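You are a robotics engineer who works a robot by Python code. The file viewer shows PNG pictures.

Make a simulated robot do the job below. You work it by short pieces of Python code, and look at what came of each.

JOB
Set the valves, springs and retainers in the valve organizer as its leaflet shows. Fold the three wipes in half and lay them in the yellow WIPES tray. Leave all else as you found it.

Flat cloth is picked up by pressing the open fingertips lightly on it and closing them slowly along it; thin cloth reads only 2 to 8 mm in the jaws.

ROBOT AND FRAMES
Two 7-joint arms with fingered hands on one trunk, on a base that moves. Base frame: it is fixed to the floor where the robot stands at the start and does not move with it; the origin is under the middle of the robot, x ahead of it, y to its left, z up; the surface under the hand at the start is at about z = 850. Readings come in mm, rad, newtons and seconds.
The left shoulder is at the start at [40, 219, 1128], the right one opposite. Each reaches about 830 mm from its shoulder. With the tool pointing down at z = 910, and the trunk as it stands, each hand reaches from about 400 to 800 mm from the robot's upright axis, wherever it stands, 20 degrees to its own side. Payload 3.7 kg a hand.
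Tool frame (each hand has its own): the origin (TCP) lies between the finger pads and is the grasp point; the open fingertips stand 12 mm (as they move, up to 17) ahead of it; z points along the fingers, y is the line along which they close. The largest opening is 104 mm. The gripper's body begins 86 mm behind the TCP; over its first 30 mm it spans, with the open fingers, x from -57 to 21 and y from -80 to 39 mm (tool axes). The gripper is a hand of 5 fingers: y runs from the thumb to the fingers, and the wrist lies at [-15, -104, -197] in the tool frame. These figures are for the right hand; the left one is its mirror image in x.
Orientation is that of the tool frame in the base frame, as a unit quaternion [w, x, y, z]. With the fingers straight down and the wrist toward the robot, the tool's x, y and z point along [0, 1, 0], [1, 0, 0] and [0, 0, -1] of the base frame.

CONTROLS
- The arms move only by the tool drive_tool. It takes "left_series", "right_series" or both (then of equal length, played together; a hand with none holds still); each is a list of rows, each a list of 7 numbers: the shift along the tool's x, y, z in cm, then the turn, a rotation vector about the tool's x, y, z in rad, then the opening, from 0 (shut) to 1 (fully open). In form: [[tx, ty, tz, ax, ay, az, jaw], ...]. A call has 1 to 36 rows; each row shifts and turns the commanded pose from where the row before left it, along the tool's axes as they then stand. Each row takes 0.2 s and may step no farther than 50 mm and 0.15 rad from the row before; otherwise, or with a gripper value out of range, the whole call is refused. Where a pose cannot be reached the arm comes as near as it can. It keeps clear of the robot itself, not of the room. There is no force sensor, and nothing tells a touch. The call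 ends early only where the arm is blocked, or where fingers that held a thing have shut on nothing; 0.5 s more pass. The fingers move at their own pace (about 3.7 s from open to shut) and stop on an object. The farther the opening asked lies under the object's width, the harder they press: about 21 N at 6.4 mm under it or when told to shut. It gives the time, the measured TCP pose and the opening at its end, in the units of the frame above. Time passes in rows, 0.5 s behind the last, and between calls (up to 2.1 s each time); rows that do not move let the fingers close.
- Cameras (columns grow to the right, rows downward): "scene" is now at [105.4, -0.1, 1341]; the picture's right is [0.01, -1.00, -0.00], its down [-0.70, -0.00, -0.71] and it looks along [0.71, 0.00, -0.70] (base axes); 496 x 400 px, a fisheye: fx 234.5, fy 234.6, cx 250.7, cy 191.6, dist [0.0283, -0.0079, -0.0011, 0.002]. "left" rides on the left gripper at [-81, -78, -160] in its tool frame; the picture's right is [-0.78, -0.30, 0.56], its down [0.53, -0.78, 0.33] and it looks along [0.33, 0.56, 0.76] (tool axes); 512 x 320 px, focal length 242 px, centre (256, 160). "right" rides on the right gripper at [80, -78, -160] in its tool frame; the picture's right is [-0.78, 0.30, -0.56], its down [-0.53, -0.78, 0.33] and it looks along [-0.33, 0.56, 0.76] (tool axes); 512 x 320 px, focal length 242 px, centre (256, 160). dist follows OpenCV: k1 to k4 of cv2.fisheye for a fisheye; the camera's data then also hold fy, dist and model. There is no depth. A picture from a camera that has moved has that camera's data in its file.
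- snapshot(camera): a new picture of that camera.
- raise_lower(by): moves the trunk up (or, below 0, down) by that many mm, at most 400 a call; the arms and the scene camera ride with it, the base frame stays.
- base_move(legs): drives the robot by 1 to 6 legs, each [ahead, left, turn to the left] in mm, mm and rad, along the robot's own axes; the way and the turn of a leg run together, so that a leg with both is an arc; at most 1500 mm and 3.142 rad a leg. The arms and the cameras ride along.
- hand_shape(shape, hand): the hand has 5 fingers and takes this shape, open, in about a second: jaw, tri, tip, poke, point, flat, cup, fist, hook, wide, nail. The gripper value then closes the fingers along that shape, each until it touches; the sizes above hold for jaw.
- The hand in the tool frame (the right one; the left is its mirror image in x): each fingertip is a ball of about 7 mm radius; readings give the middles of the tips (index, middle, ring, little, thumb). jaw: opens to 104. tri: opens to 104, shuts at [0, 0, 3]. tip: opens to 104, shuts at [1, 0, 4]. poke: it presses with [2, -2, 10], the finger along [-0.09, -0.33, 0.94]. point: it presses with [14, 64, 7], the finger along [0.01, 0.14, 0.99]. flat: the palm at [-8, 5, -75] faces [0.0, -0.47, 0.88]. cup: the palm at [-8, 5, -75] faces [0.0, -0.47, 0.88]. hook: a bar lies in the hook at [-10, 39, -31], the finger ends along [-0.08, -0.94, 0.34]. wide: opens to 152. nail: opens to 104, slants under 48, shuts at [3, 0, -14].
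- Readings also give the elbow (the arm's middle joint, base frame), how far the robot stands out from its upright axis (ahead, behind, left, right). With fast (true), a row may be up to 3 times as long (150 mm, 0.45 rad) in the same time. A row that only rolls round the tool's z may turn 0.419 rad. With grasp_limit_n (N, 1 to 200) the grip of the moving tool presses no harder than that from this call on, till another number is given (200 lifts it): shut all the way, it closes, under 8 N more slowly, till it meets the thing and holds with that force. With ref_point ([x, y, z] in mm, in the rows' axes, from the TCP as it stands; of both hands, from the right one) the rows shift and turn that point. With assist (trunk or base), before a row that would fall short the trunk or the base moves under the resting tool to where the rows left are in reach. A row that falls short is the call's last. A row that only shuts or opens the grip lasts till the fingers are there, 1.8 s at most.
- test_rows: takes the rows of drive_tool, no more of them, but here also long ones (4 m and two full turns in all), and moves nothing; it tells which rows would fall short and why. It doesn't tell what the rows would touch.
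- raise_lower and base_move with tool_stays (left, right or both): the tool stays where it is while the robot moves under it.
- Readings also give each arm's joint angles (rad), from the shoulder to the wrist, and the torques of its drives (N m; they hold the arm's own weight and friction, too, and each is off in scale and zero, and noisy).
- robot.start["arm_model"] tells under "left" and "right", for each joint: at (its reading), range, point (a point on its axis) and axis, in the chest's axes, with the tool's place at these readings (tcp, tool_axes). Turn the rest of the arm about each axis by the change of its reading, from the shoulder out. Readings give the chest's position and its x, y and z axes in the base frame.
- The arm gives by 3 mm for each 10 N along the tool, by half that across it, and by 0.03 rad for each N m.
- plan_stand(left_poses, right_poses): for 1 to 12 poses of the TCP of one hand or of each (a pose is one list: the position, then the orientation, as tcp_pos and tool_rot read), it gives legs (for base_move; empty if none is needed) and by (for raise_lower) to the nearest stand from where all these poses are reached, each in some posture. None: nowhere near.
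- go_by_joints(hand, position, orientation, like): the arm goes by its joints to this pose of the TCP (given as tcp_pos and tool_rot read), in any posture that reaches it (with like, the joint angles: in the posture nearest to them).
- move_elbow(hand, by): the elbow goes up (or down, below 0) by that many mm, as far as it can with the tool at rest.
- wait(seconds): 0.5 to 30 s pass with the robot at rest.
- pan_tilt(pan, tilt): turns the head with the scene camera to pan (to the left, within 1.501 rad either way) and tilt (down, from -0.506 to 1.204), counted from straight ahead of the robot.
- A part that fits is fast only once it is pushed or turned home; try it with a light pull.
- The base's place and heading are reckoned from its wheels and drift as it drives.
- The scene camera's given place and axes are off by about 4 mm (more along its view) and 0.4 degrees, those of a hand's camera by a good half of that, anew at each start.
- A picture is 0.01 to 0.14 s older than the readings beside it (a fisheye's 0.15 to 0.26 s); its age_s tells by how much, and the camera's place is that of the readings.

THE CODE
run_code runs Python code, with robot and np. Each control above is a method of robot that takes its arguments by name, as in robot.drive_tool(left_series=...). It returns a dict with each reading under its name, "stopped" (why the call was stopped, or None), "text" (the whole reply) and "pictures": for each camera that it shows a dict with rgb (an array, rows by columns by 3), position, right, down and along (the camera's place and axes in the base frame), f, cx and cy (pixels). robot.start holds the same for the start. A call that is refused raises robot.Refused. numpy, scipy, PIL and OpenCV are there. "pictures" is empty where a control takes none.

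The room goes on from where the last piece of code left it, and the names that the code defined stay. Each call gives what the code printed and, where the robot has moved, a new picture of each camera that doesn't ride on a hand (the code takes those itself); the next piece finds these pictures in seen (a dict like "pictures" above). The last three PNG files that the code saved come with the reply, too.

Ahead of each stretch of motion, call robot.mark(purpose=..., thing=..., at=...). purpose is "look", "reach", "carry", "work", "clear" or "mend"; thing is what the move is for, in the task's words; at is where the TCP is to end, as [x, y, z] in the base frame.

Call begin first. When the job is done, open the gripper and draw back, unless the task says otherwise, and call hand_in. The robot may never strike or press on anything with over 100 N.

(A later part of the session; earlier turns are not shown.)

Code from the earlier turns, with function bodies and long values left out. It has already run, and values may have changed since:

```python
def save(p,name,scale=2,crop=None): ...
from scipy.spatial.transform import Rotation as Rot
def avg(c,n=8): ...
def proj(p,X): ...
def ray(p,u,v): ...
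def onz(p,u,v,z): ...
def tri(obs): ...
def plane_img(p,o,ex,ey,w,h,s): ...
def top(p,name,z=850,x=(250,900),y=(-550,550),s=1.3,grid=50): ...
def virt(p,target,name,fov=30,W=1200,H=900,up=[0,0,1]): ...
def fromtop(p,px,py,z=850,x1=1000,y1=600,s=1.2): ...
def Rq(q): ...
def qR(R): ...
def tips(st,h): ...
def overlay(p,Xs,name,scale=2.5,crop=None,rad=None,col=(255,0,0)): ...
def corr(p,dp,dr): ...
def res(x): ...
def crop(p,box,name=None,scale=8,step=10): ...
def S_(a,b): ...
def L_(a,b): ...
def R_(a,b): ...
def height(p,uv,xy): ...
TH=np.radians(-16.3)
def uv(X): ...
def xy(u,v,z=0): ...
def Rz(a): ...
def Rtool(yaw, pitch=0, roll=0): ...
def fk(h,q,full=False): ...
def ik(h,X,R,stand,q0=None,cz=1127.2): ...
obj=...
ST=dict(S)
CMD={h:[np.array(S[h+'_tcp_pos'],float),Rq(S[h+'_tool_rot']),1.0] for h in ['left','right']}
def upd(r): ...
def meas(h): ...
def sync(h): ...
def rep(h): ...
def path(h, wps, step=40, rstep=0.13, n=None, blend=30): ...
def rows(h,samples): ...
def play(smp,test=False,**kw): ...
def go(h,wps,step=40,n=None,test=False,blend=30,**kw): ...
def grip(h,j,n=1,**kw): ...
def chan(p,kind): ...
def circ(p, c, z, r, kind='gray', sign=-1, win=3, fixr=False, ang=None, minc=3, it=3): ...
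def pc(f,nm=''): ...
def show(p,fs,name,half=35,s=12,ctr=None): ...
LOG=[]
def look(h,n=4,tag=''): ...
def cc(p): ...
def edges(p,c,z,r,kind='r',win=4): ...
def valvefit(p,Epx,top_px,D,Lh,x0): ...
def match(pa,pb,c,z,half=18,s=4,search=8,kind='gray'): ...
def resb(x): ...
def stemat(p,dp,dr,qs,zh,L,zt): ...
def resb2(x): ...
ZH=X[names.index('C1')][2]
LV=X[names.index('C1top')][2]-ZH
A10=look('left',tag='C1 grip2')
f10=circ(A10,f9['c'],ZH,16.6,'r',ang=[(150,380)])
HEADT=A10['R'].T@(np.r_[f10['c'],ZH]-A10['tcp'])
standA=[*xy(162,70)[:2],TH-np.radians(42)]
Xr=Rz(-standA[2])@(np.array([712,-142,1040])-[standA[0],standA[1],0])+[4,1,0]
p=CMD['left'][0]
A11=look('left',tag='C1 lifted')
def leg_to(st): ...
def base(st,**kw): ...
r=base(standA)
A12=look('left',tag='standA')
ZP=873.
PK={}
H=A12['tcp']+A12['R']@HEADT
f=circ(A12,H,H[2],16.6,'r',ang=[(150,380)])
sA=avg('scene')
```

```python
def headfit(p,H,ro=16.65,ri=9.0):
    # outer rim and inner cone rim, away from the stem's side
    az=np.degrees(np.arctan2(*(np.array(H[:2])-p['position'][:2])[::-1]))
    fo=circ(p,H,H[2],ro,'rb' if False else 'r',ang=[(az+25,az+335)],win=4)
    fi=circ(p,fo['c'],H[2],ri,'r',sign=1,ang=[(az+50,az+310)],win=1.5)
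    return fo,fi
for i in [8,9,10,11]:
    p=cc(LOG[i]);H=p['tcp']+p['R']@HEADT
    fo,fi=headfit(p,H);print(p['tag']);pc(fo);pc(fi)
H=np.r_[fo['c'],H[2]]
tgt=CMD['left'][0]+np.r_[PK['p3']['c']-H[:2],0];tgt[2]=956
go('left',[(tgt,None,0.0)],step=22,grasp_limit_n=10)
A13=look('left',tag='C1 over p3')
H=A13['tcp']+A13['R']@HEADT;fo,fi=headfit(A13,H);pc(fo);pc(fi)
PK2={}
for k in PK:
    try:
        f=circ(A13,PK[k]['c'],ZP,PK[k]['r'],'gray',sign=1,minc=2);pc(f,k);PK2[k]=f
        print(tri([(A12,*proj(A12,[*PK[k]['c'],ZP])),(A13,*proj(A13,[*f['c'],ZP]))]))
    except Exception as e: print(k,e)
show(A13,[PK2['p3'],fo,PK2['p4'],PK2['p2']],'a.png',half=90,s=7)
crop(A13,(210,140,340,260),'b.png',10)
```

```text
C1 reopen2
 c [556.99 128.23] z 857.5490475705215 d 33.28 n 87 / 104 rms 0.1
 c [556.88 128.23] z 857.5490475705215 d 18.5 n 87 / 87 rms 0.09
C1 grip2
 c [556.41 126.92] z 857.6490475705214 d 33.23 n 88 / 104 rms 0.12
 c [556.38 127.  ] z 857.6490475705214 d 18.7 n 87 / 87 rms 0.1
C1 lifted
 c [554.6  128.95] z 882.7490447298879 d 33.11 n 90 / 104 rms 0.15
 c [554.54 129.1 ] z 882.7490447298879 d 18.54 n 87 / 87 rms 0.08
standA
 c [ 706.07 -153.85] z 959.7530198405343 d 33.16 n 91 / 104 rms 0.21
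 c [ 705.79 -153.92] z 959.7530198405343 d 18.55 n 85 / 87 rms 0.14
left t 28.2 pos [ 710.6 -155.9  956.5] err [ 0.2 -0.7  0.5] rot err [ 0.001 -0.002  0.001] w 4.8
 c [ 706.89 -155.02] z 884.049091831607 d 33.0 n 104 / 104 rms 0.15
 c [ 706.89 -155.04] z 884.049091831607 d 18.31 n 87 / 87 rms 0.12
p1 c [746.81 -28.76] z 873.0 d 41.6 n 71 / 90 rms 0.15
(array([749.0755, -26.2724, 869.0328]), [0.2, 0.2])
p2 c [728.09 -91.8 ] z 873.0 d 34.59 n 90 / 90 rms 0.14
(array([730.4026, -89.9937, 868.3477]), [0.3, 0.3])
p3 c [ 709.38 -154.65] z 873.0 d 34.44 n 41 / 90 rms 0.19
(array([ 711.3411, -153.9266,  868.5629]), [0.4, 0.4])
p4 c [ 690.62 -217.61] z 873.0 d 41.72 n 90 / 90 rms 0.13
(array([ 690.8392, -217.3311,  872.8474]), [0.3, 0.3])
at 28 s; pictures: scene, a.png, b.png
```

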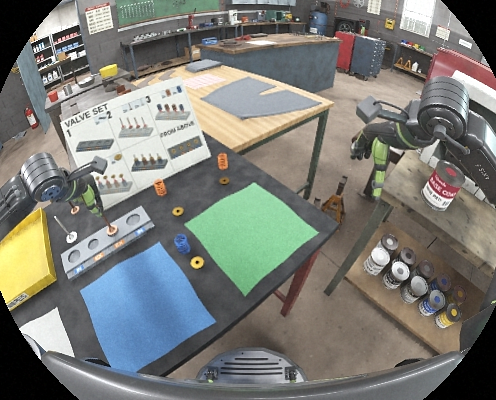

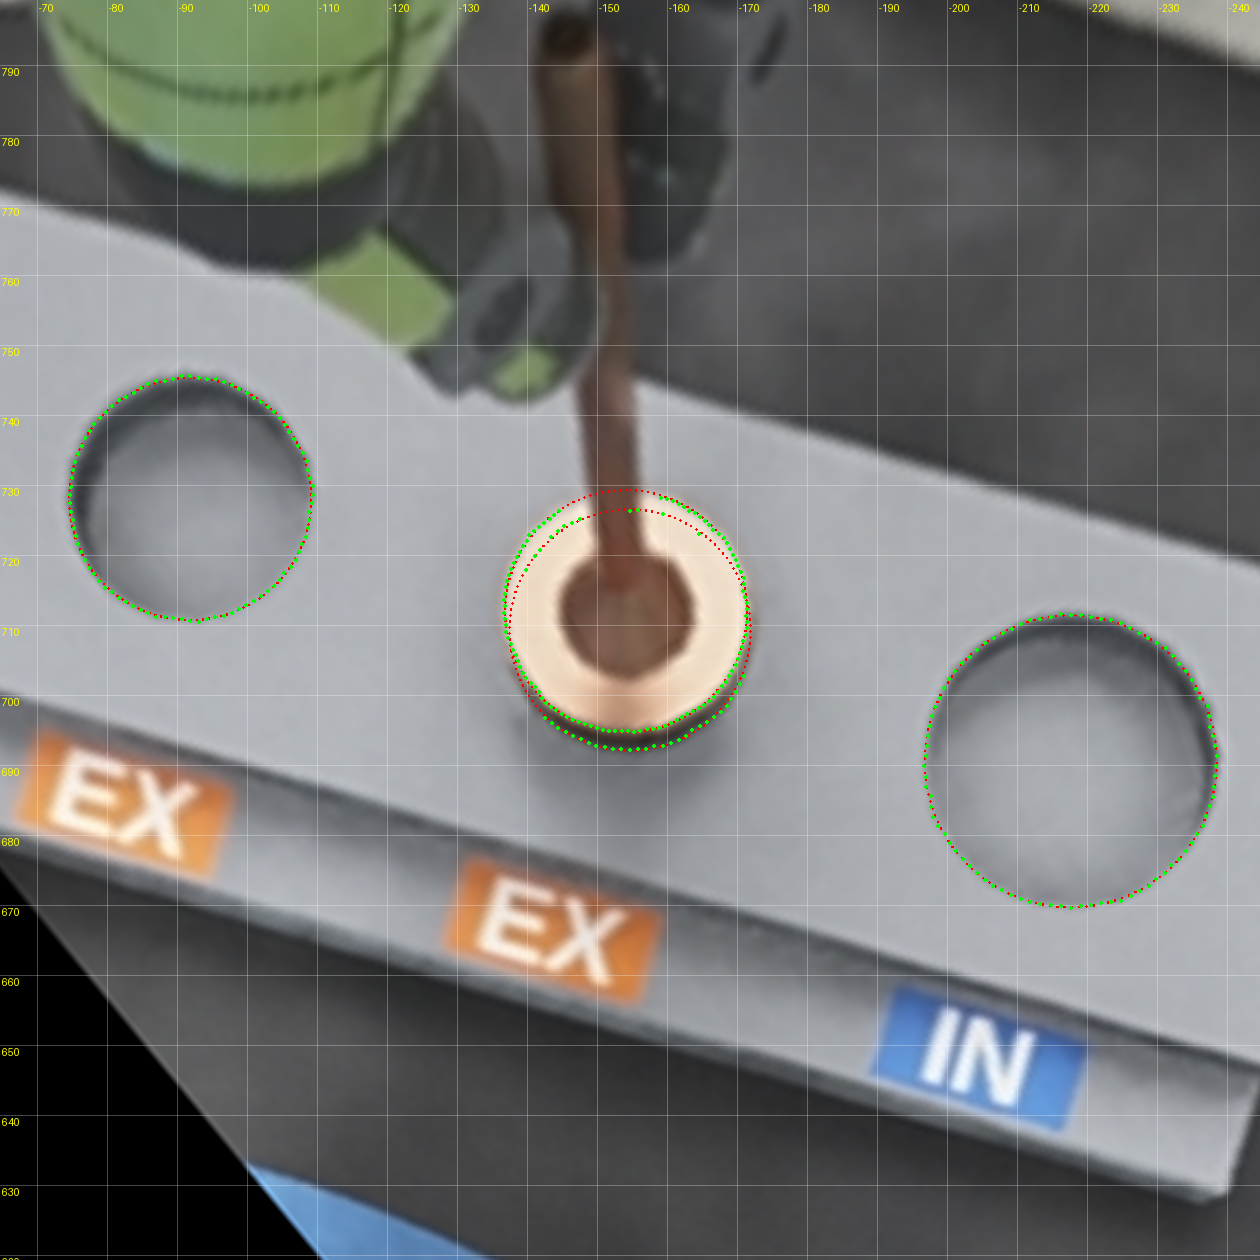

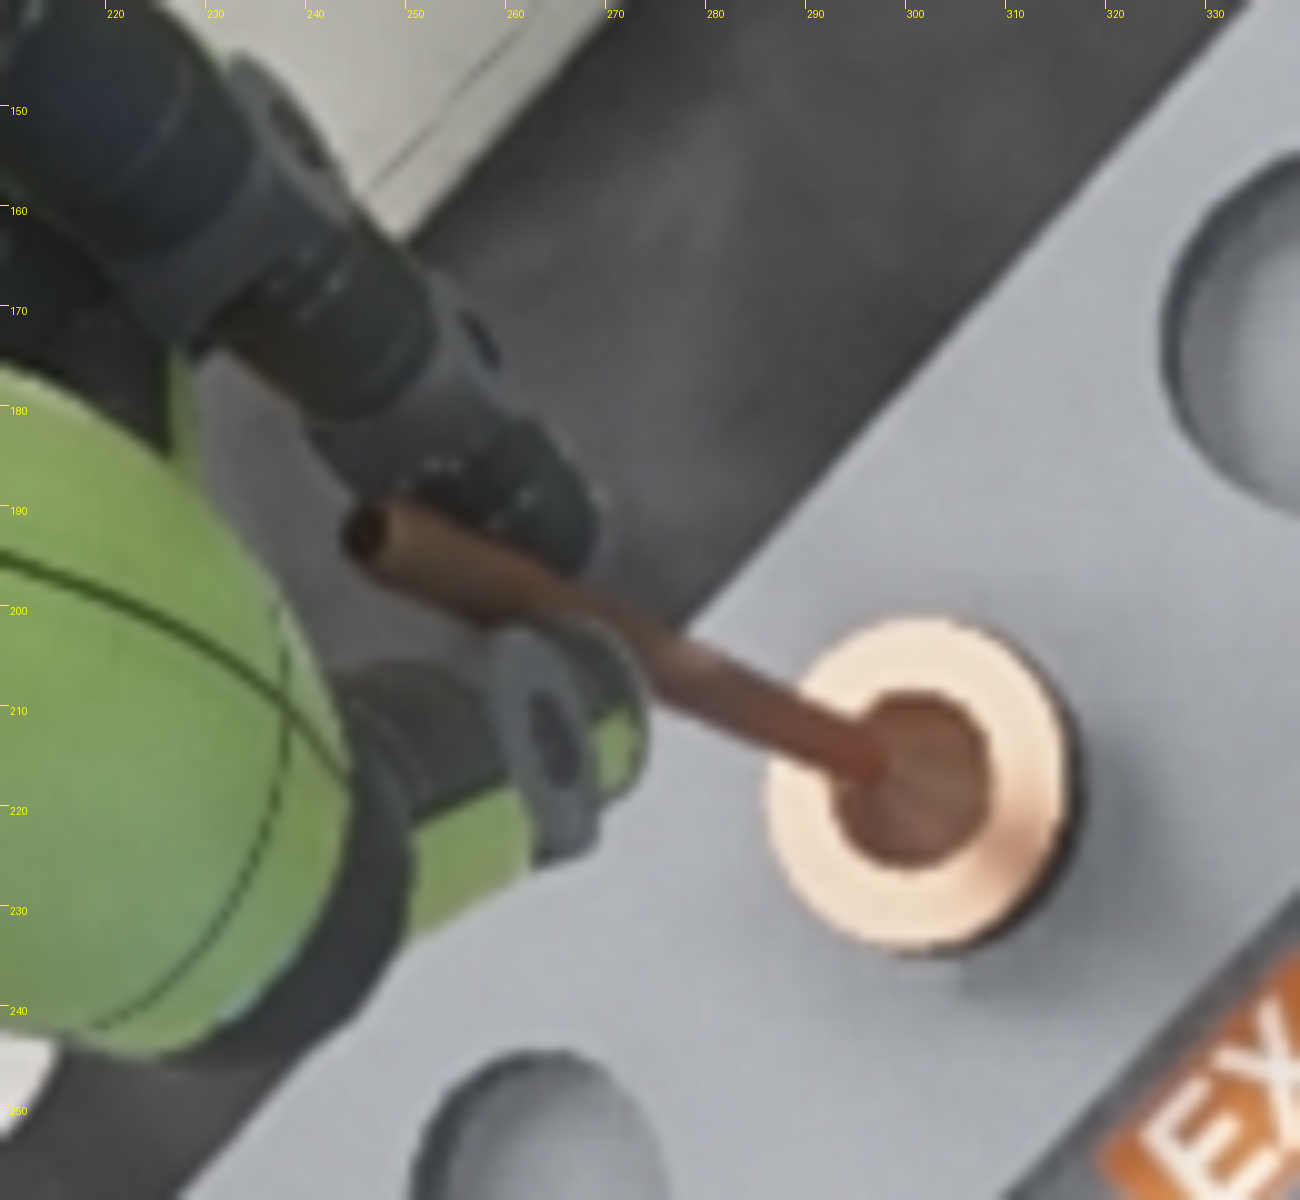

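```python
PITCH=66.0
def pockets(p,guess,z,keys):
    # fit visible empty pockets; refine plane height from the known pitch
    F={k:circ(p,guess[k],z,21 if k in('p1','p4') else 17.4,'gray',sign=1,minc=2) for k in keys}
    return F
def rotabout(h,Hw,rv,newH):
    Rr=Rot.from_rotvec(rv).as_matrix(); return newH+Rr@(CMD[h][0]-Hw),Rr@CMD[h][1]
ZP=871.6
PW={k:onz(A13,*proj(A13,[*PK2[k]['c'],873]),ZP) for k in ['p1','p2','p4']};PW['p3']=(PW['p2']+PW['p4'])/2;print(PW)
Hw=np.r_[fo['c'],fo['z']]
pin=A13['tcp']+A13['R']@np.array([-0.5,0.8,3]);n=(pin-Hw)/np.linalg.norm(pin-Hw);rv=np.cross(n,[0,0,1]);print(n,rv)
p,R=rotabout('left',Hw,rv*0.9,np.r_[PW['p3'][:2],ZP+5.5])
go('left',[(p,R,0.0)],n=3)
A14=look('left',tag='C1 at rim')
H=A14['tcp']+A14['R']@HEADT;fo,fi=headfit(A14,H);pc(fo);pc(fi);print(A14['R'].T@(np.r_[fo['c'],fo['z']]-A14['tcp']))
F=pockets(A14,PW,ZP,['p2','p4']);[pc(f,k) for k,f in F.items()];c3=(F['p2']['c']+F['p4']['c'])/2;print(c3,np.linalg.norm(F['p2']['c']-F['p4']['c']),c3-fo['c'])
crop(A14,(210,140,340,260),'b.png',10)
```

```text
{'p1': array([747.6612, -27.9411, 871.6   ]), 'p2': array([728.833 , -91.3329, 871.6   ]), 'p4': array([ 691.1537, -217.8522,  871.6   ]), 'p3': array([ 709.9933, -154.5925,  871.6   ])}
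[ 0.0587 -0.0252  0.998 ] [-0.0252 -0.0587  0.    ]
left t 29.0 pos [ 709.4 -153.4  950.6] err [-0.3 -0.2  1.5] rot err [-0.001  0.002  0.002] w 4.2
 c [ 708.97 -153.87] z 878.2675325900334 d 33.12 n 95 / 104 rms 0.13
 c [ 709.09 -153.84] z 878.2675325900334 d 18.46 n 87 / 87 rms 0.12
[-1.3553 -4.0402 72.2097]
p2 c [729.5  -90.97] z 871.6 d 34.77 n 89 / 90 rms 0.14
p4 c [ 691.98 -217.61] z 871.6 d 41.98 n 90 / 90 rms 0.12
[ 710.7412 -154.2904] 132.08729206647953 [ 1.776  -0.4172]
at 29 s; pictures: scene, b.png
```

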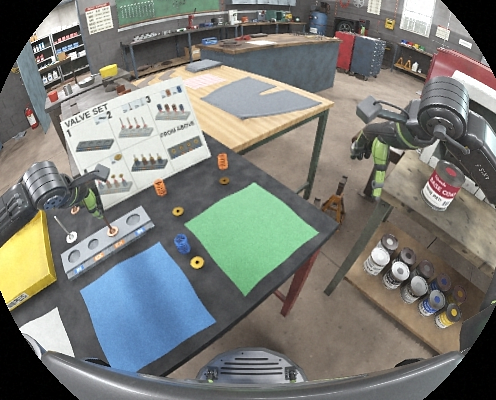

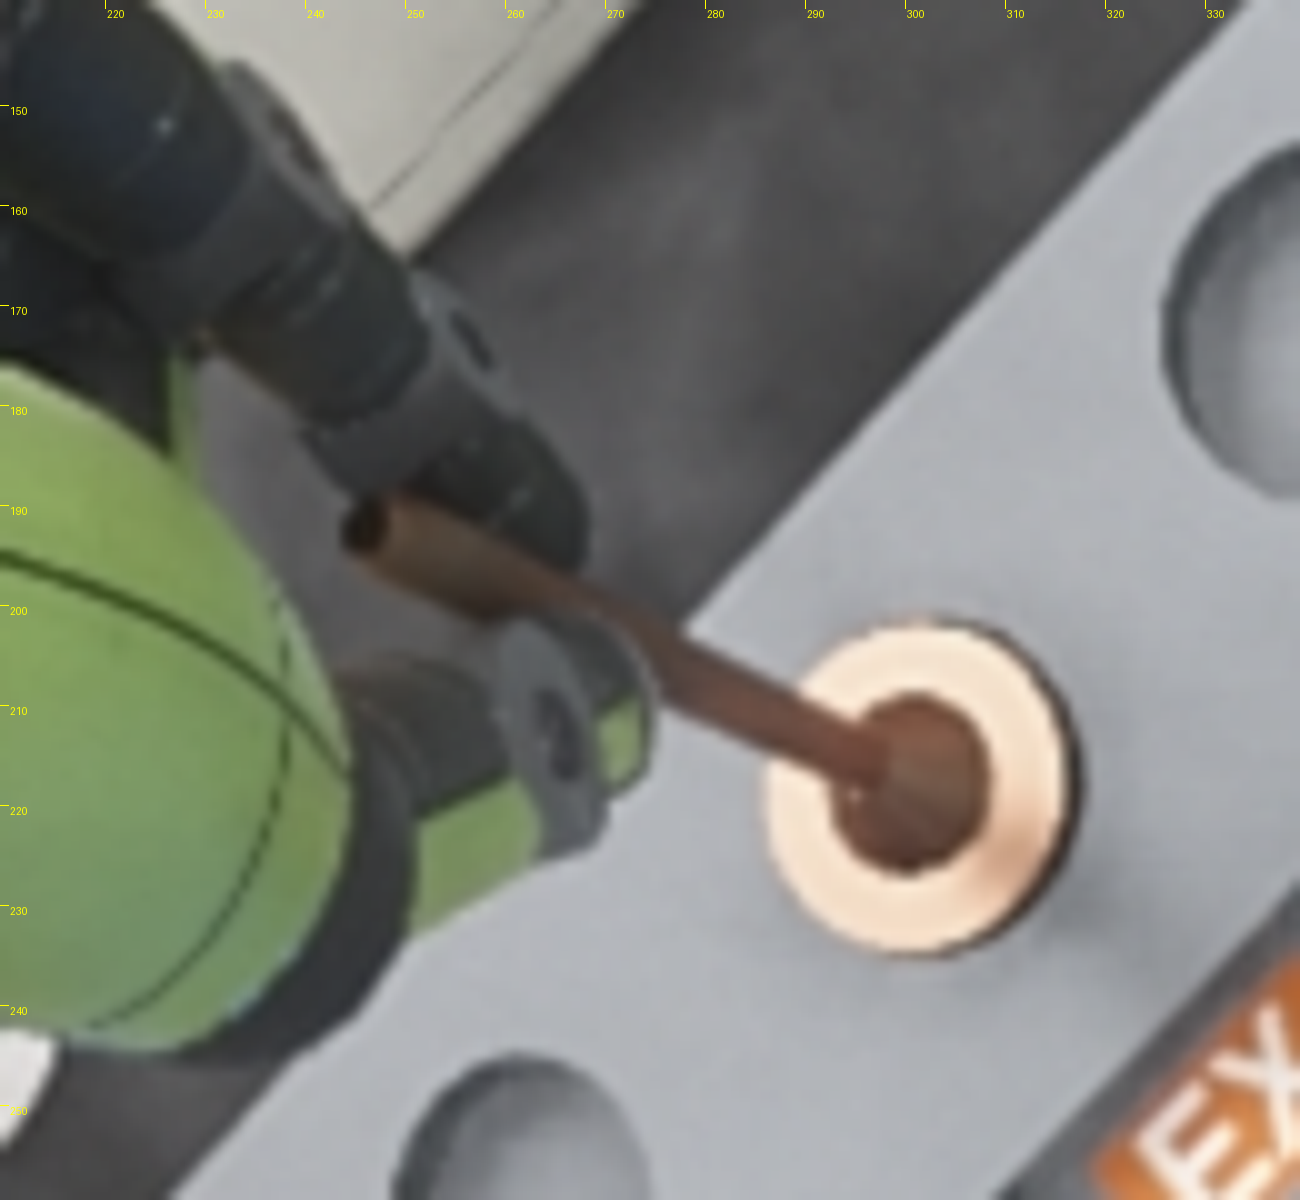

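```python
p=CMD['left'][0]+np.r_[c3-fo['c'],0];R=CMD['left'][1]
play({'left':[(p+[0,0,-1],R,0),(p+[0,0,-4],R,0),(p+[0,0,-8],R,0),(p+[0,0,-10.5],R,0)]})
A15=look('left',tag='C1 in')
H=A15['tcp']+A15['R']@HEADT;fo,fi=headfit(A15,H);pc(fo);pc(fi);print(A15['R'].T@(np.r_[fo['c'],fo['z']]-A15['tcp']))
F=pockets(A15,PW,ZP,['p2','p4']);[pc(f,k) for k,f in F.items()];c3=(F['p2']['c']+F['p4']['c'])/2;print(c3,np.linalg.norm(F['p2']['c']-F['p4']['c']),c3-fi['c'])
crop(A15,(210,140,340,260),'b.png',10)
```

```text
left t 30.2 pos [ 711.  -153.9  941.1] err [-0.5 -0.3  2.5] rot err [-0.001  0.002  0.002] w 4.2
 c [ 711.37 -154.19] z 868.7675325900334 d 32.88 n 103 / 104 rms 0.13
 c [ 711.06 -154.3 ] z 868.7675325900334 d 18.44 n 87 / 87 rms 0.1
[-0.7382 -3.4893 72.246 ]
p2 c [729.42 -90.73] z 871.6 d 34.84 n 86 / 90 rms 0.14
p4 c [ 691.71 -217.5 ] z 871.6 d 42.02 n 90 / 90 rms 0.14
[ 710.5628 -154.1118] 132.2609213059068 [-0.5006  0.1924]
at 30 s; pictures: scene, b.png
```

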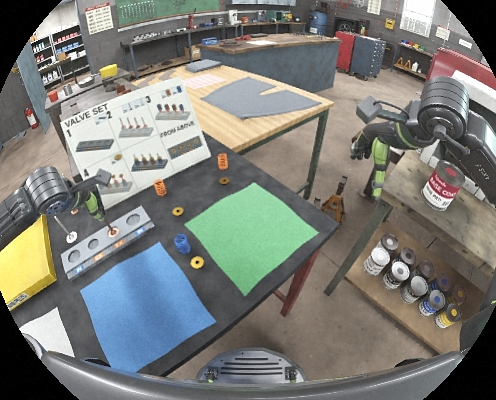

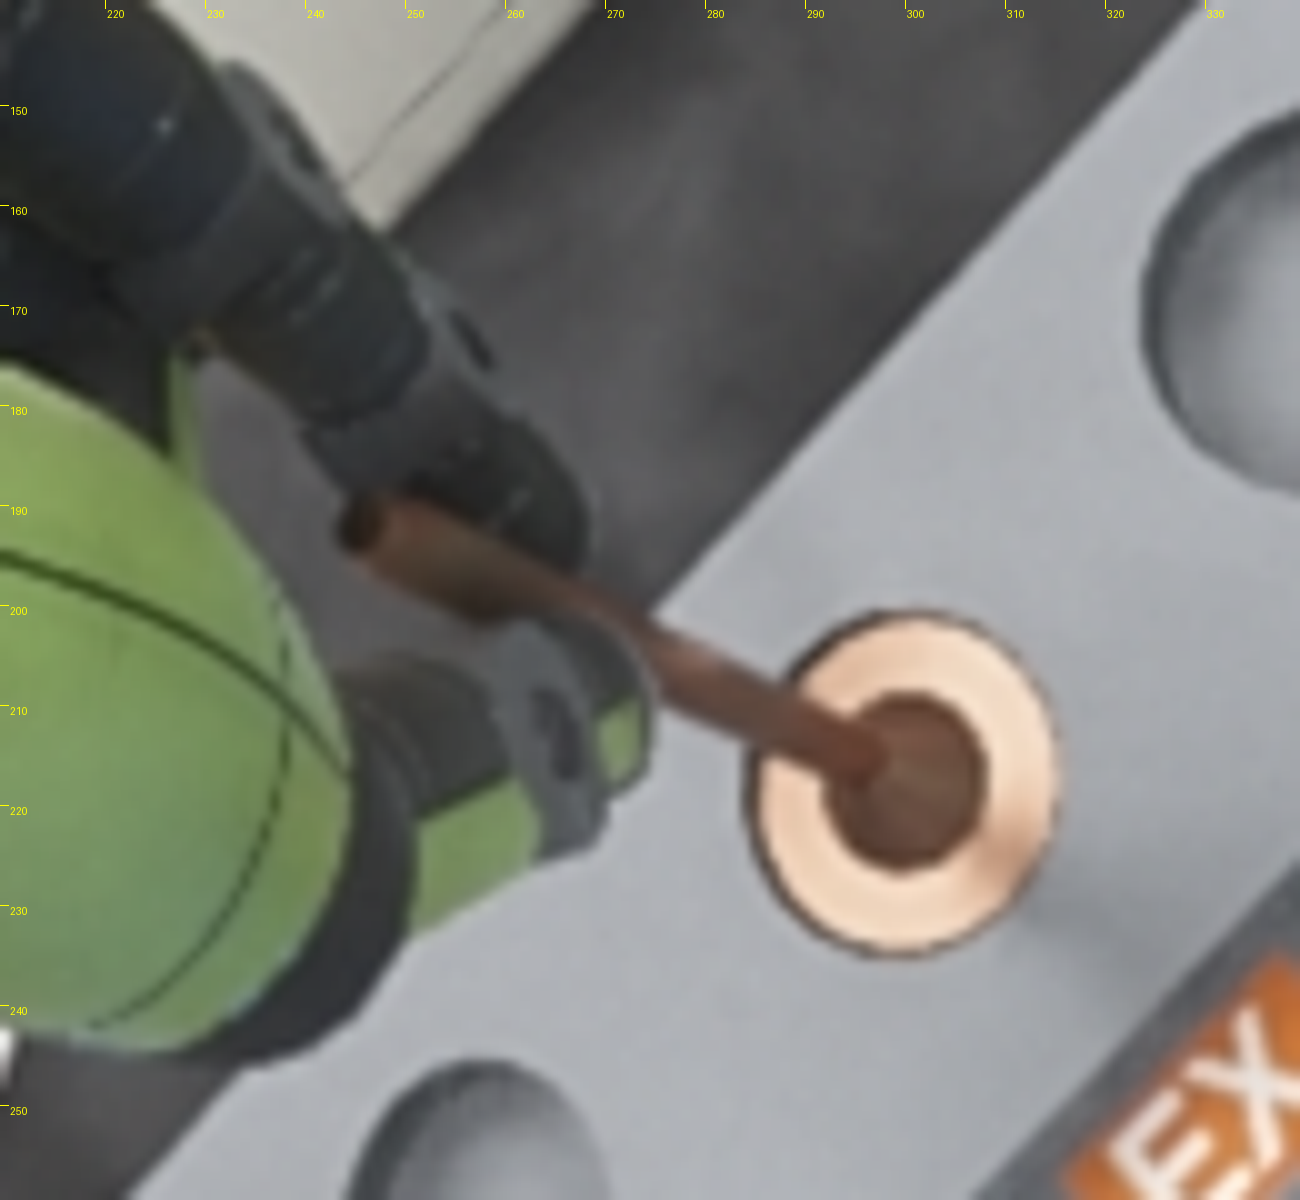

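```python
robot.mark(purpose='clear',thing='copper exhaust valve in its pocket',at=[711,-154,985])
grip('left',0.24)
robot.mark(purpose='reach',thing='near silver intake valve',at=[835,-53,930])
R0=Rtool(-35.3)
go('left',[([711,-154,995],R0,0.26),([835,-53,995],R0,0.26),([835,-53,972],R0,0.26)],step=32,blend=22)
B1=look('left',tag='S1 hover');save(B1,'a.png',2.5)
ZH=ZP-15.5
fo,fi=headfit(B1,np.array([835,-53,ZH]),20,11);pc(fo);pc(fi)
```

```text
left t 31.7 pos [ 711.3 -154.1  939.6] err [-0.2 -0.5  1. ] rot err [ 0.001  0.003 -0.001] w 26.8
left t 34.0 pos [835.2 -52.6 972.5] err [0.2 0.4 0.5] rot err [ 0.004 -0.003 -0.001] w 27.6
 c [834.26 -55.87] z 856.1 d 40.87 n 101 / 104 rms 0.14
 c [834.26 -55.99] z 856.1 d 18.51 n 85 / 87 rms 0.14
at 34 s; pictures: scene, a.png
```

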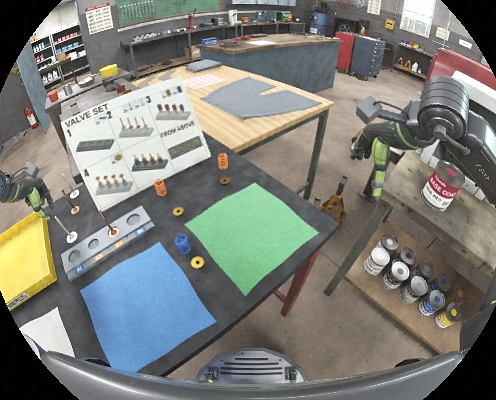

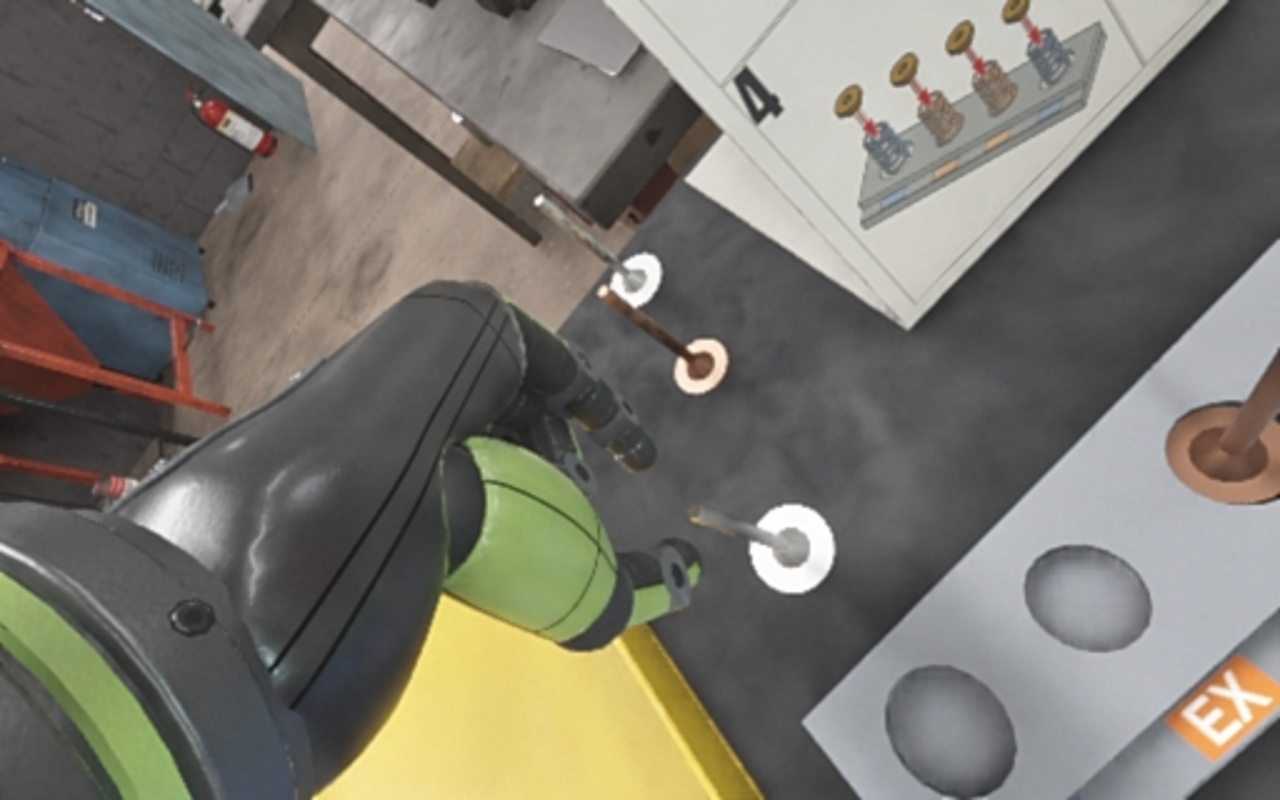

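```python
F=pockets(B1,PW,ZP,['p1','p2']);[pc(f,k) for k,f in F.items()];d12=np.linalg.norm(F['p1']['c']-F['p2']['c']);print(d12,'dz',-(66/d12-1)*(B1['position'][2]-ZP))
for nm,(a,b),ro in [('C2',(701,366),16.6),('S3',(636,279),20.3)]:
    g=onz(B1,a/2.5-.5,b/2.5-.5,ZH);o_,i_=headfit(B1,g,ro,9.25);pc(o_,nm);pc(i_);obj[nm]=o_['c']
AIM=np.array([-0.5,0.5,0])
def center_on(h,p,c,aim=AIM):
    # shift of the commanded pose that puts world point c at aim in the tool's x,y
    d=np.r_[c[:2],0]-(p['tcp']+p['R']@aim);d[2]=0;return d
t=CMD['left'][0]+center_on('left',B1,fi['c']);t[2]=ZH+72
go('left',[(t,None,0.19)],step=18)
B2=look('left',tag='S1 around')
fo,fi=headfit(B2,np.r_[fi['c'],ZH],20.3,9.25);pc(fo);pc(fi);print(B2['R'].T@(np.r_[fo['c'],ZH]-B2['tcp']))
overlay(B2,[[*fo['c'],ZH+LV],[*fo['c'],ZH]],'b.png',rad=3,scale=10,crop=(210,140,330,260))
```

```text
p1 c [747.76 -28.17] z 871.6 d 41.69 n 88 / 90 rms 0.14
p2 c [728.95 -91.32] z 871.6 d 34.83 n 90 / 90 rms 0.1
65.89269136909978 dz -0.42649179557764116
C2 c [ 929.98 -121.16] z 856.1 d 34.24 n 95 / 104 rms 0.18
 c [ 929.9  -121.09] z 856.1 d 17.94 n 81 / 87 rms 0.18
S3 c [1010.33 -158.41] z 856.1 d 41.81 n 52 / 104 rms 0.21
 c [1010.31 -158.7 ] z 856.1 d 17.76 n 63 / 87 rms 0.19
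left t 35.2 pos [834.5 -55.4 928.6] err [0.6 0.3 0.5] rot err [ 0.004 -0.003 -0.001] w 20.8
 c [834.35 -56.12] z 856.1 d 40.8 n 100 / 104 rms 0.14
 c [834.25 -56.01] z 856.1 d 18.52 n 87 / 87 rms 0.13
[-0.9996  0.2907 72.4963]
at 35 s; pictures: scene, b.png
```

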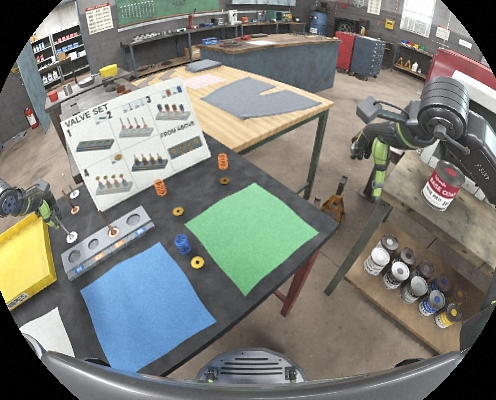

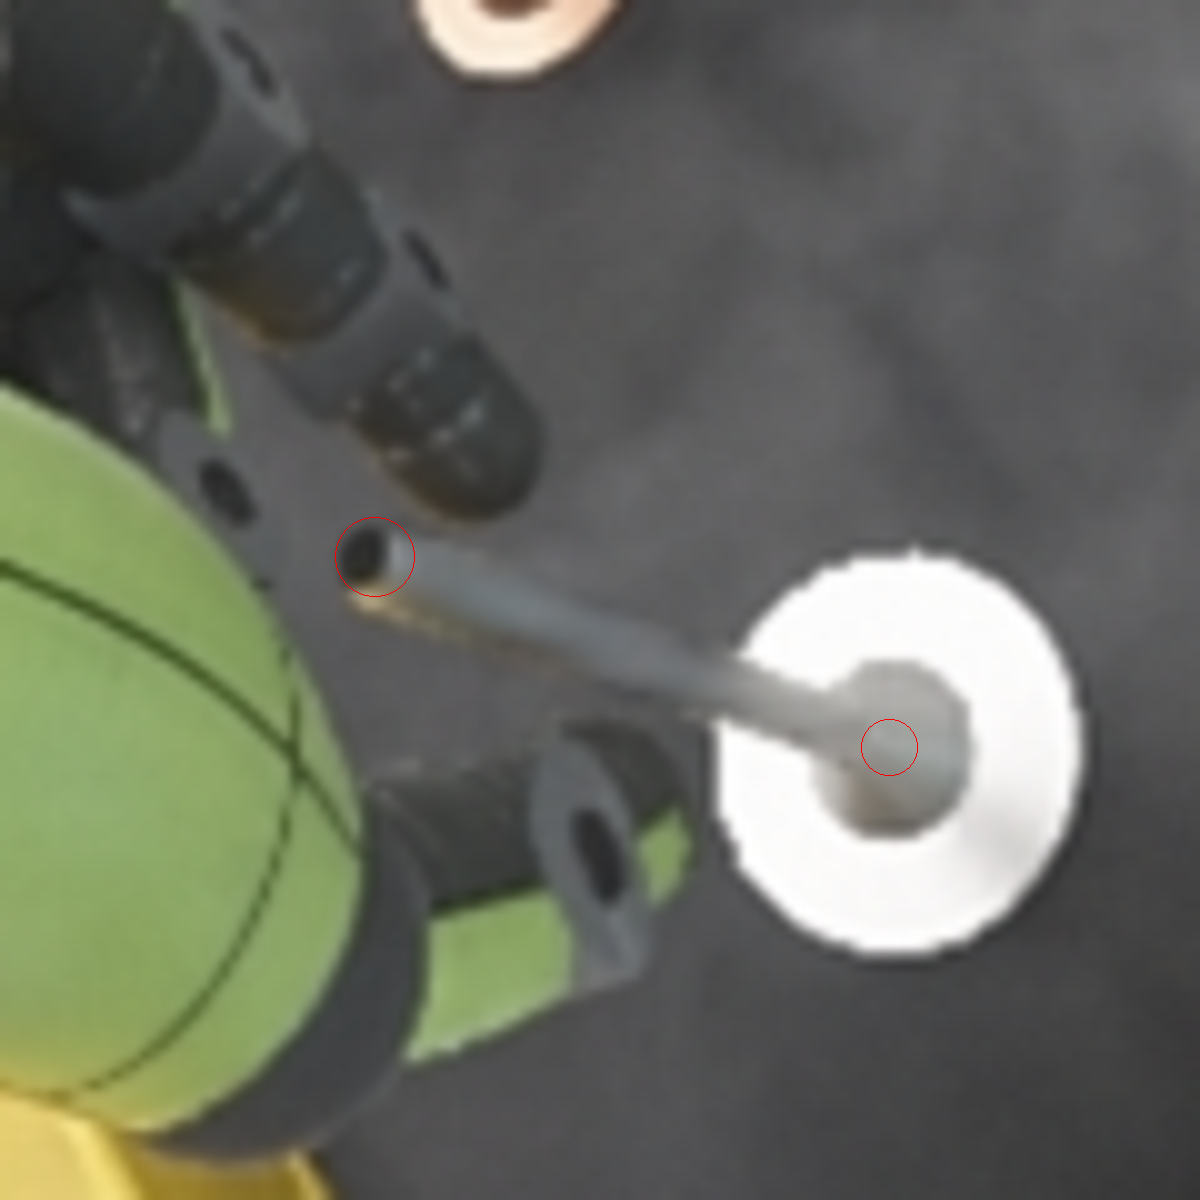

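```python
def vpose(p,HT,ro):
    H=p['tcp']+p['R']@HT;fo,fi=headfit(p,H,ro,9.25);pc(fo,'out');pc(fi,'in ')
    c=(fo['c']+fi['c'])/2;Hw=np.r_[c,H[2]];print('head in tool',(p['R'].T@(Hw-p['tcp'])).round(2));return Hw
R=CMD['left'][1];p=CMD['left'][0]
play({'left':[(p,R,0.12),(p,R,0.0),(p,R,0.0)]},grasp_limit_n=7)
B3=look('left',tag='S1 grip');fo,fi=headfit(B3,np.r_[fi['c'],ZH],20.3,9.25);HEADT=B3['R'].T@(np.r_[fo['c'],ZH]-B3['tcp']);print(HEADT)
if 2<ST['left_width']<8 and np.linalg.norm(HEADT[:2])<3:
    robot.mark(purpose='carry',thing='silver intake valve to the left IN pocket',at=[748,-28,941])
    c=np.r_[F['p1']['c'],0]-R@np.r_[HEADT[:2],0]
    go('left',[([p[0],p[1],965],R,0.0),([c[0],c[1],965],R,0.0),([c[0],c[1],ZP+9+72.5],R,0.0)],step=18,blend=15)
    B4=look('left',tag='S1 over p1');Hw=vpose(B4,HEADT,20.3)
    F4=pockets(B4,PW,ZP,['p2','p4']);[pc(f,k) for k,f in F4.items()];print(np.linalg.norm(F4['p2']['c']-F4['p4']['c']))
    save(B4,'a.png',2.5);crop(B4,(210,140,340,260),'b.png',10)
```

```text
left t 37.8 pos [834.5 -55.7 928.9] err [ 0.6 -0.   0.8] rot err [ 0.004 -0.003 -0.001] w 3.6
[-0.6736 -0.2521 72.7977]
left t 40.1 pos [748.  -28.4 954.3] err [-0.4 -0.6  1.2] rot err [-0.003  0.001  0.001] w 3.6
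out c [746.85 -29.1 ] z 881.5041912642927 d 40.61 n 104 / 104 rms 0.13
in  c [746.97 -29.21] z 881.5041912642927 d 18.64 n 86 / 87 rms 0.18
head in tool [-1.05 -0.52 72.8 ]
p2 c [729.49 -90.86] z 871.6 d 34.74 n 90 / 90 rms 0.12
p4 c [ 692.   -217.15] z 871.6 d 41.8 n 89 / 90 rms 0.12
131.74024066660132
at 40 s; pictures: scene, a.png, b.png
```

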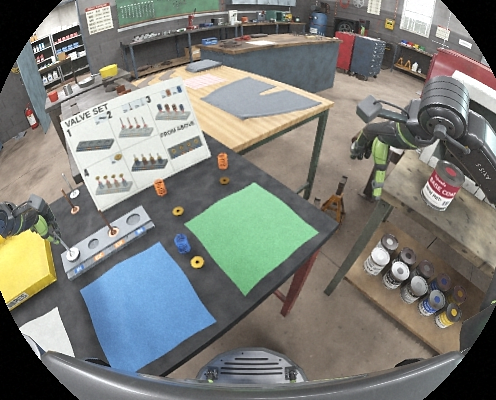

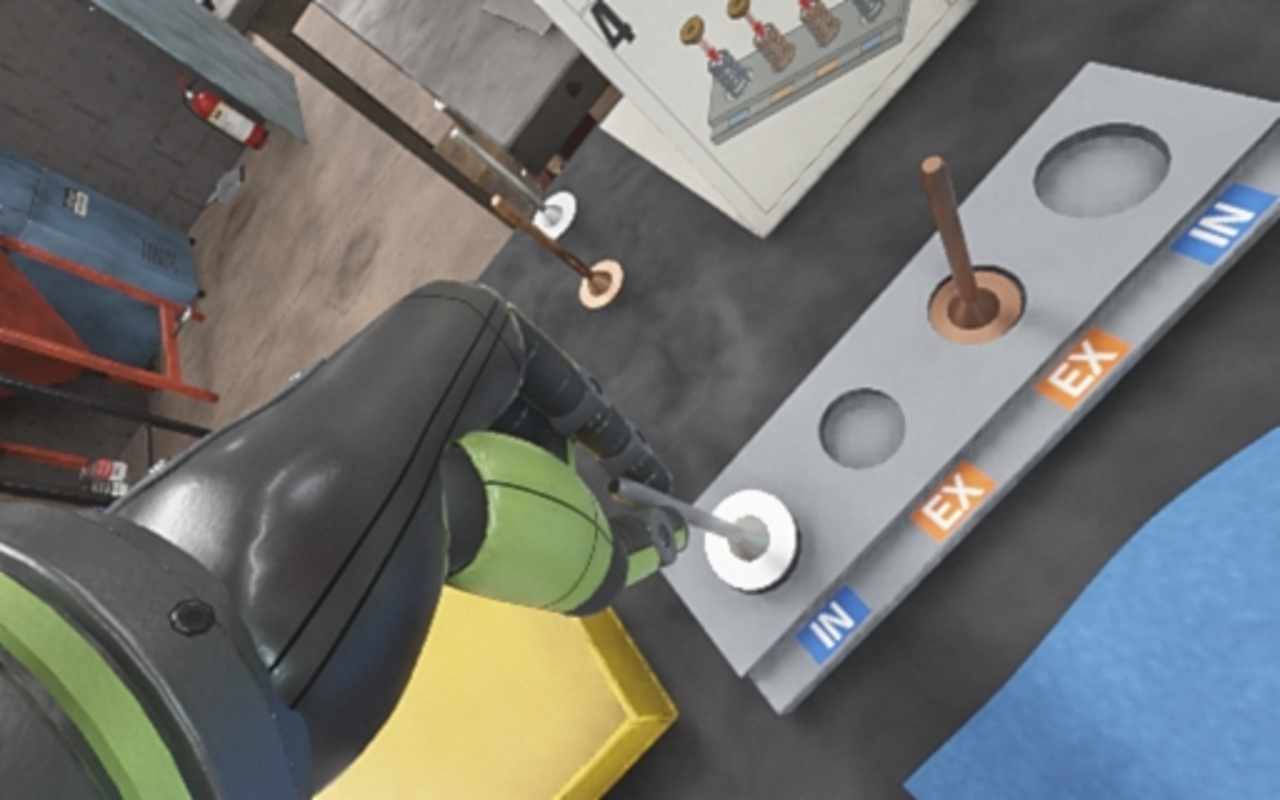

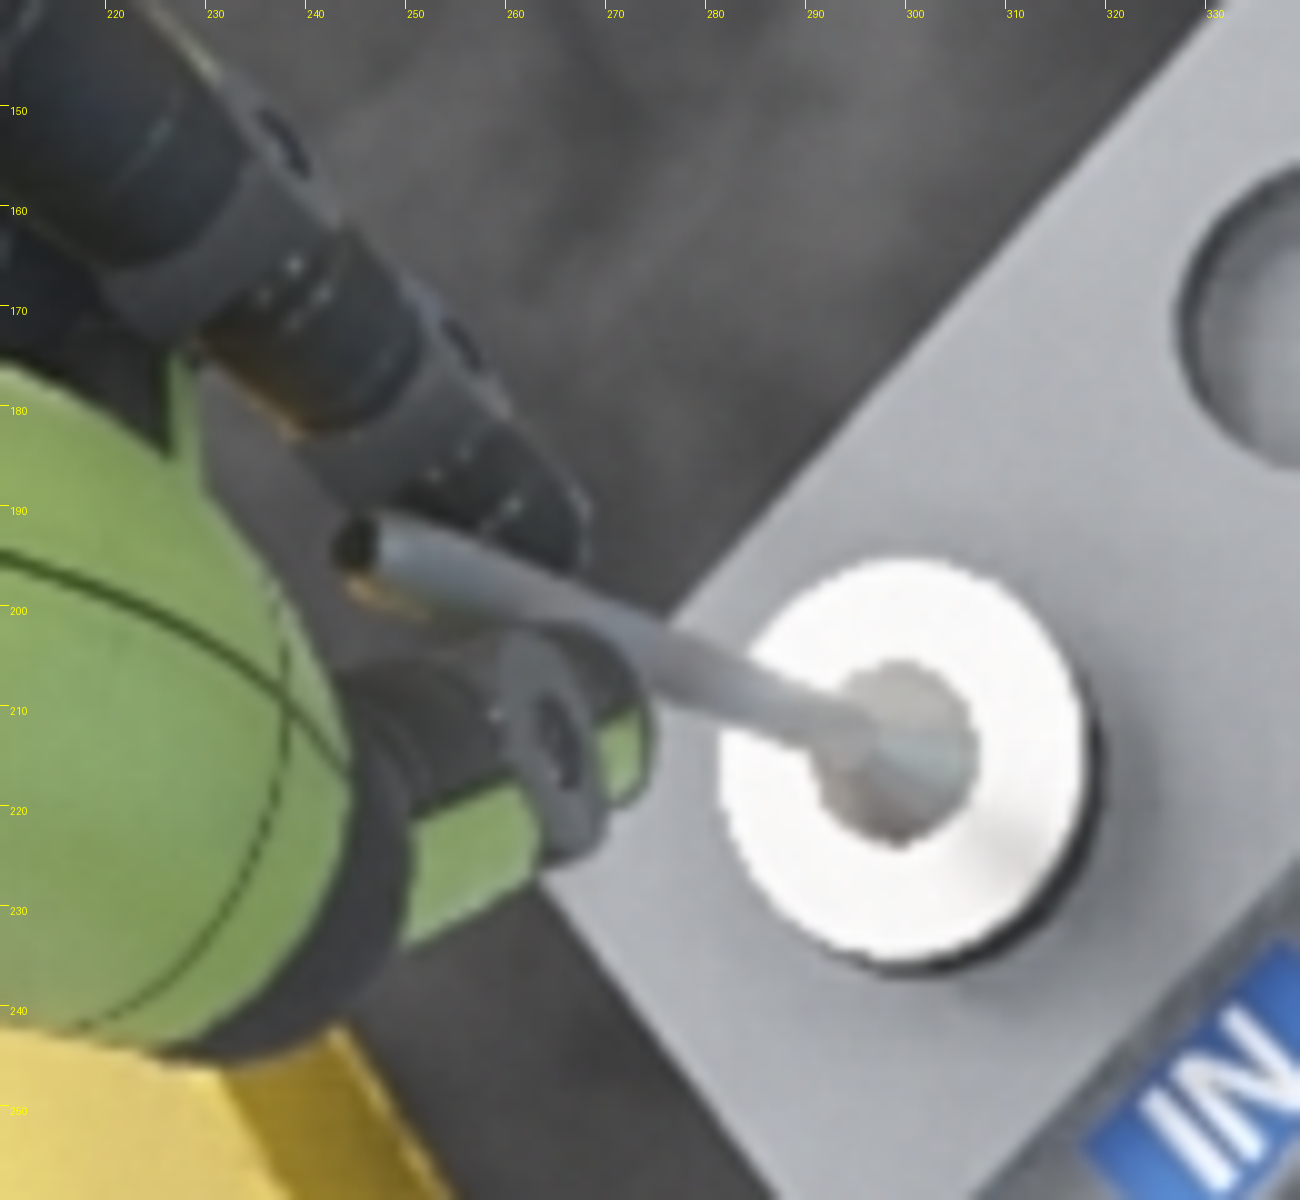

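```python
IDX=dict(p1=0,p2=1,p3=2,p4=3)
def rack(p,F,z):
    # all four pocket centres from two or more fitted ones, with the plane height set by the pitch
    ks=list(F);t=np.array([IDX[k] for k in ks],float);C=np.array([F[k]['c'] for k in ks])
    A=np.c_[np.ones(len(t)),t];co=np.linalg.lstsq(A,C,rcond=None)[0];s=PITCH/np.linalg.norm(co[1]);o=p['position']
    out={k:o+(np.r_[co[0]+co[1]*i,z]-o)*s for k,i in IDX.items()};print('plane z',out['p1'][2].round(2));return out
PWn=rack(B4,F4,ZP);d=PWn['p1']-Hw;print(d)
p=CMD['left'][0]+np.r_[d[:2],0];R=CMD['left'][1];dz=d[2]-3.2
play({'left':[(p+[0,0,-1.5],R,0),(p+[0,0,-4],R,0),(p+[0,0,-7],R,0),(p+[0,0,dz+2.5],R,0),(p+[0,0,dz],R,0)]})
B5=look('left',tag='S1 in');Hw=vpose(B5,HEADT,20.3)
F5=pockets(B5,PW,ZP,['p2','p4']);PWn=rack(B5,F5,ZP);print(PWn['p1']-Hw)
crop(B5,(210,140,340,260),'b.png',10)
```

```text
plane z 871.12
[  1.5483   1.4789 -10.3862]
left t 41.6 pos [749.2 -26.6 940.4] err [-0.7 -0.3  0.9] rot err [-0.003  0.001  0.001] w 3.6
out c [748.95 -27.09] z 867.6041912642927 d 40.37 n 103 / 104 rms 0.14
in  c [748.62 -26.95] z 867.6041912642927 d 18.51 n 87 / 87 rms 0.13
head in tool [-0.39 -0.16 72.8 ]
plane z 871.01
[-0.2879 -0.7076  3.4058]
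at 42 s; pictures: scene, b.png
```

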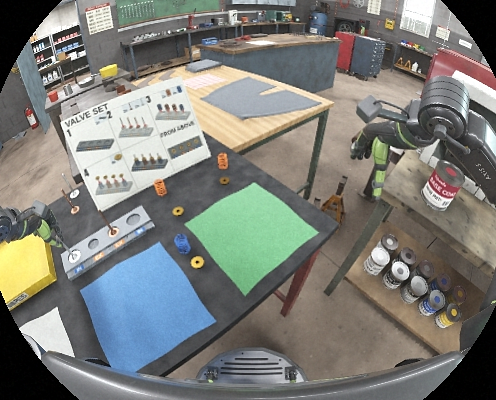

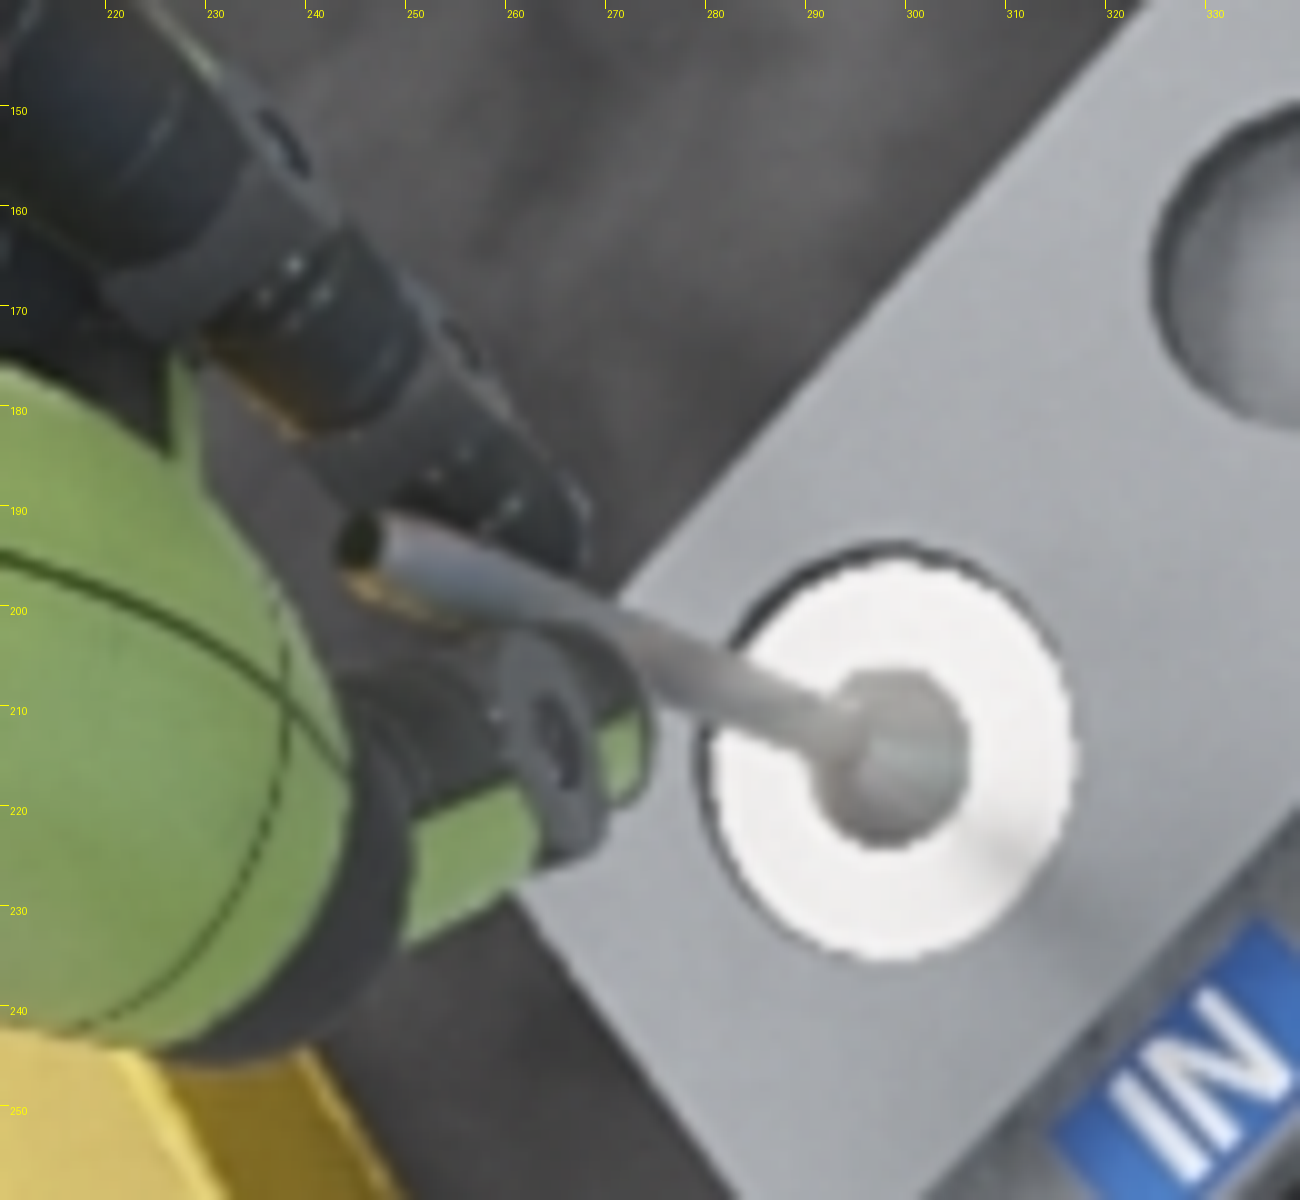

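```python
print('leaflet foot',uv(onz(B1,909/2.5,331/2.5,853)),uv(onz(B1,686/2.5,181/2.5,853)),'C2',uv(obj['C2']),'S3',uv(obj['S3']))
def release_and_hover(nm,thing,ro,done):
    p=CMD['left'][0]
    robot.mark(purpose='clear',thing=done,at=[float(p[0]),float(p[1]),995])
    grip('left',0.24)
    c=obj[nm]
    robot.mark(purpose='reach',thing=thing,at=[float(c[0]),float(c[1]),929])
    go('left',[([p[0],p[1],995],R0,0.26),([c[0],c[1],995],R0,0.26),([c[0],c[1],972],R0,0.26)],step=34,blend=22)
    B=look('left',tag=nm+' hover');save(B,'a.png',2.5)
    fo,fi=headfit(B,np.r_[c,ZH],ro,9.25);pc(fo);pc(fi);return B,fo,fi
B1,fo,fi=release_and_hover('C2','second copper exhaust valve',16.6,'silver intake valve in its pocket')
```

```text
leaflet foot [845.5974  67.0692] [1038.991    57.7796] C2 [926.6088 144.7292] S3 [1014.1845  131.5234]
left t 43.1 pos [749.2 -26.5 940.7] err [-0.7 -0.2  1.2] rot err [-0.003  0.001  0.001] w 24.8
left t 45.8 pos [ 930.1 -122.   973. ] err [ 0.1 -0.8  1. ] rot err [ 0.002  0.001 -0.001] w 26.4
 c [ 929.17 -121.24] z 856.1 d 33.85 n 104 / 104 rms 0.12
 c [ 929.16 -121.3 ] z 856.1 d 18.35 n 87 / 87 rms 0.17
at 46 s; pictures: scene, a.png
```

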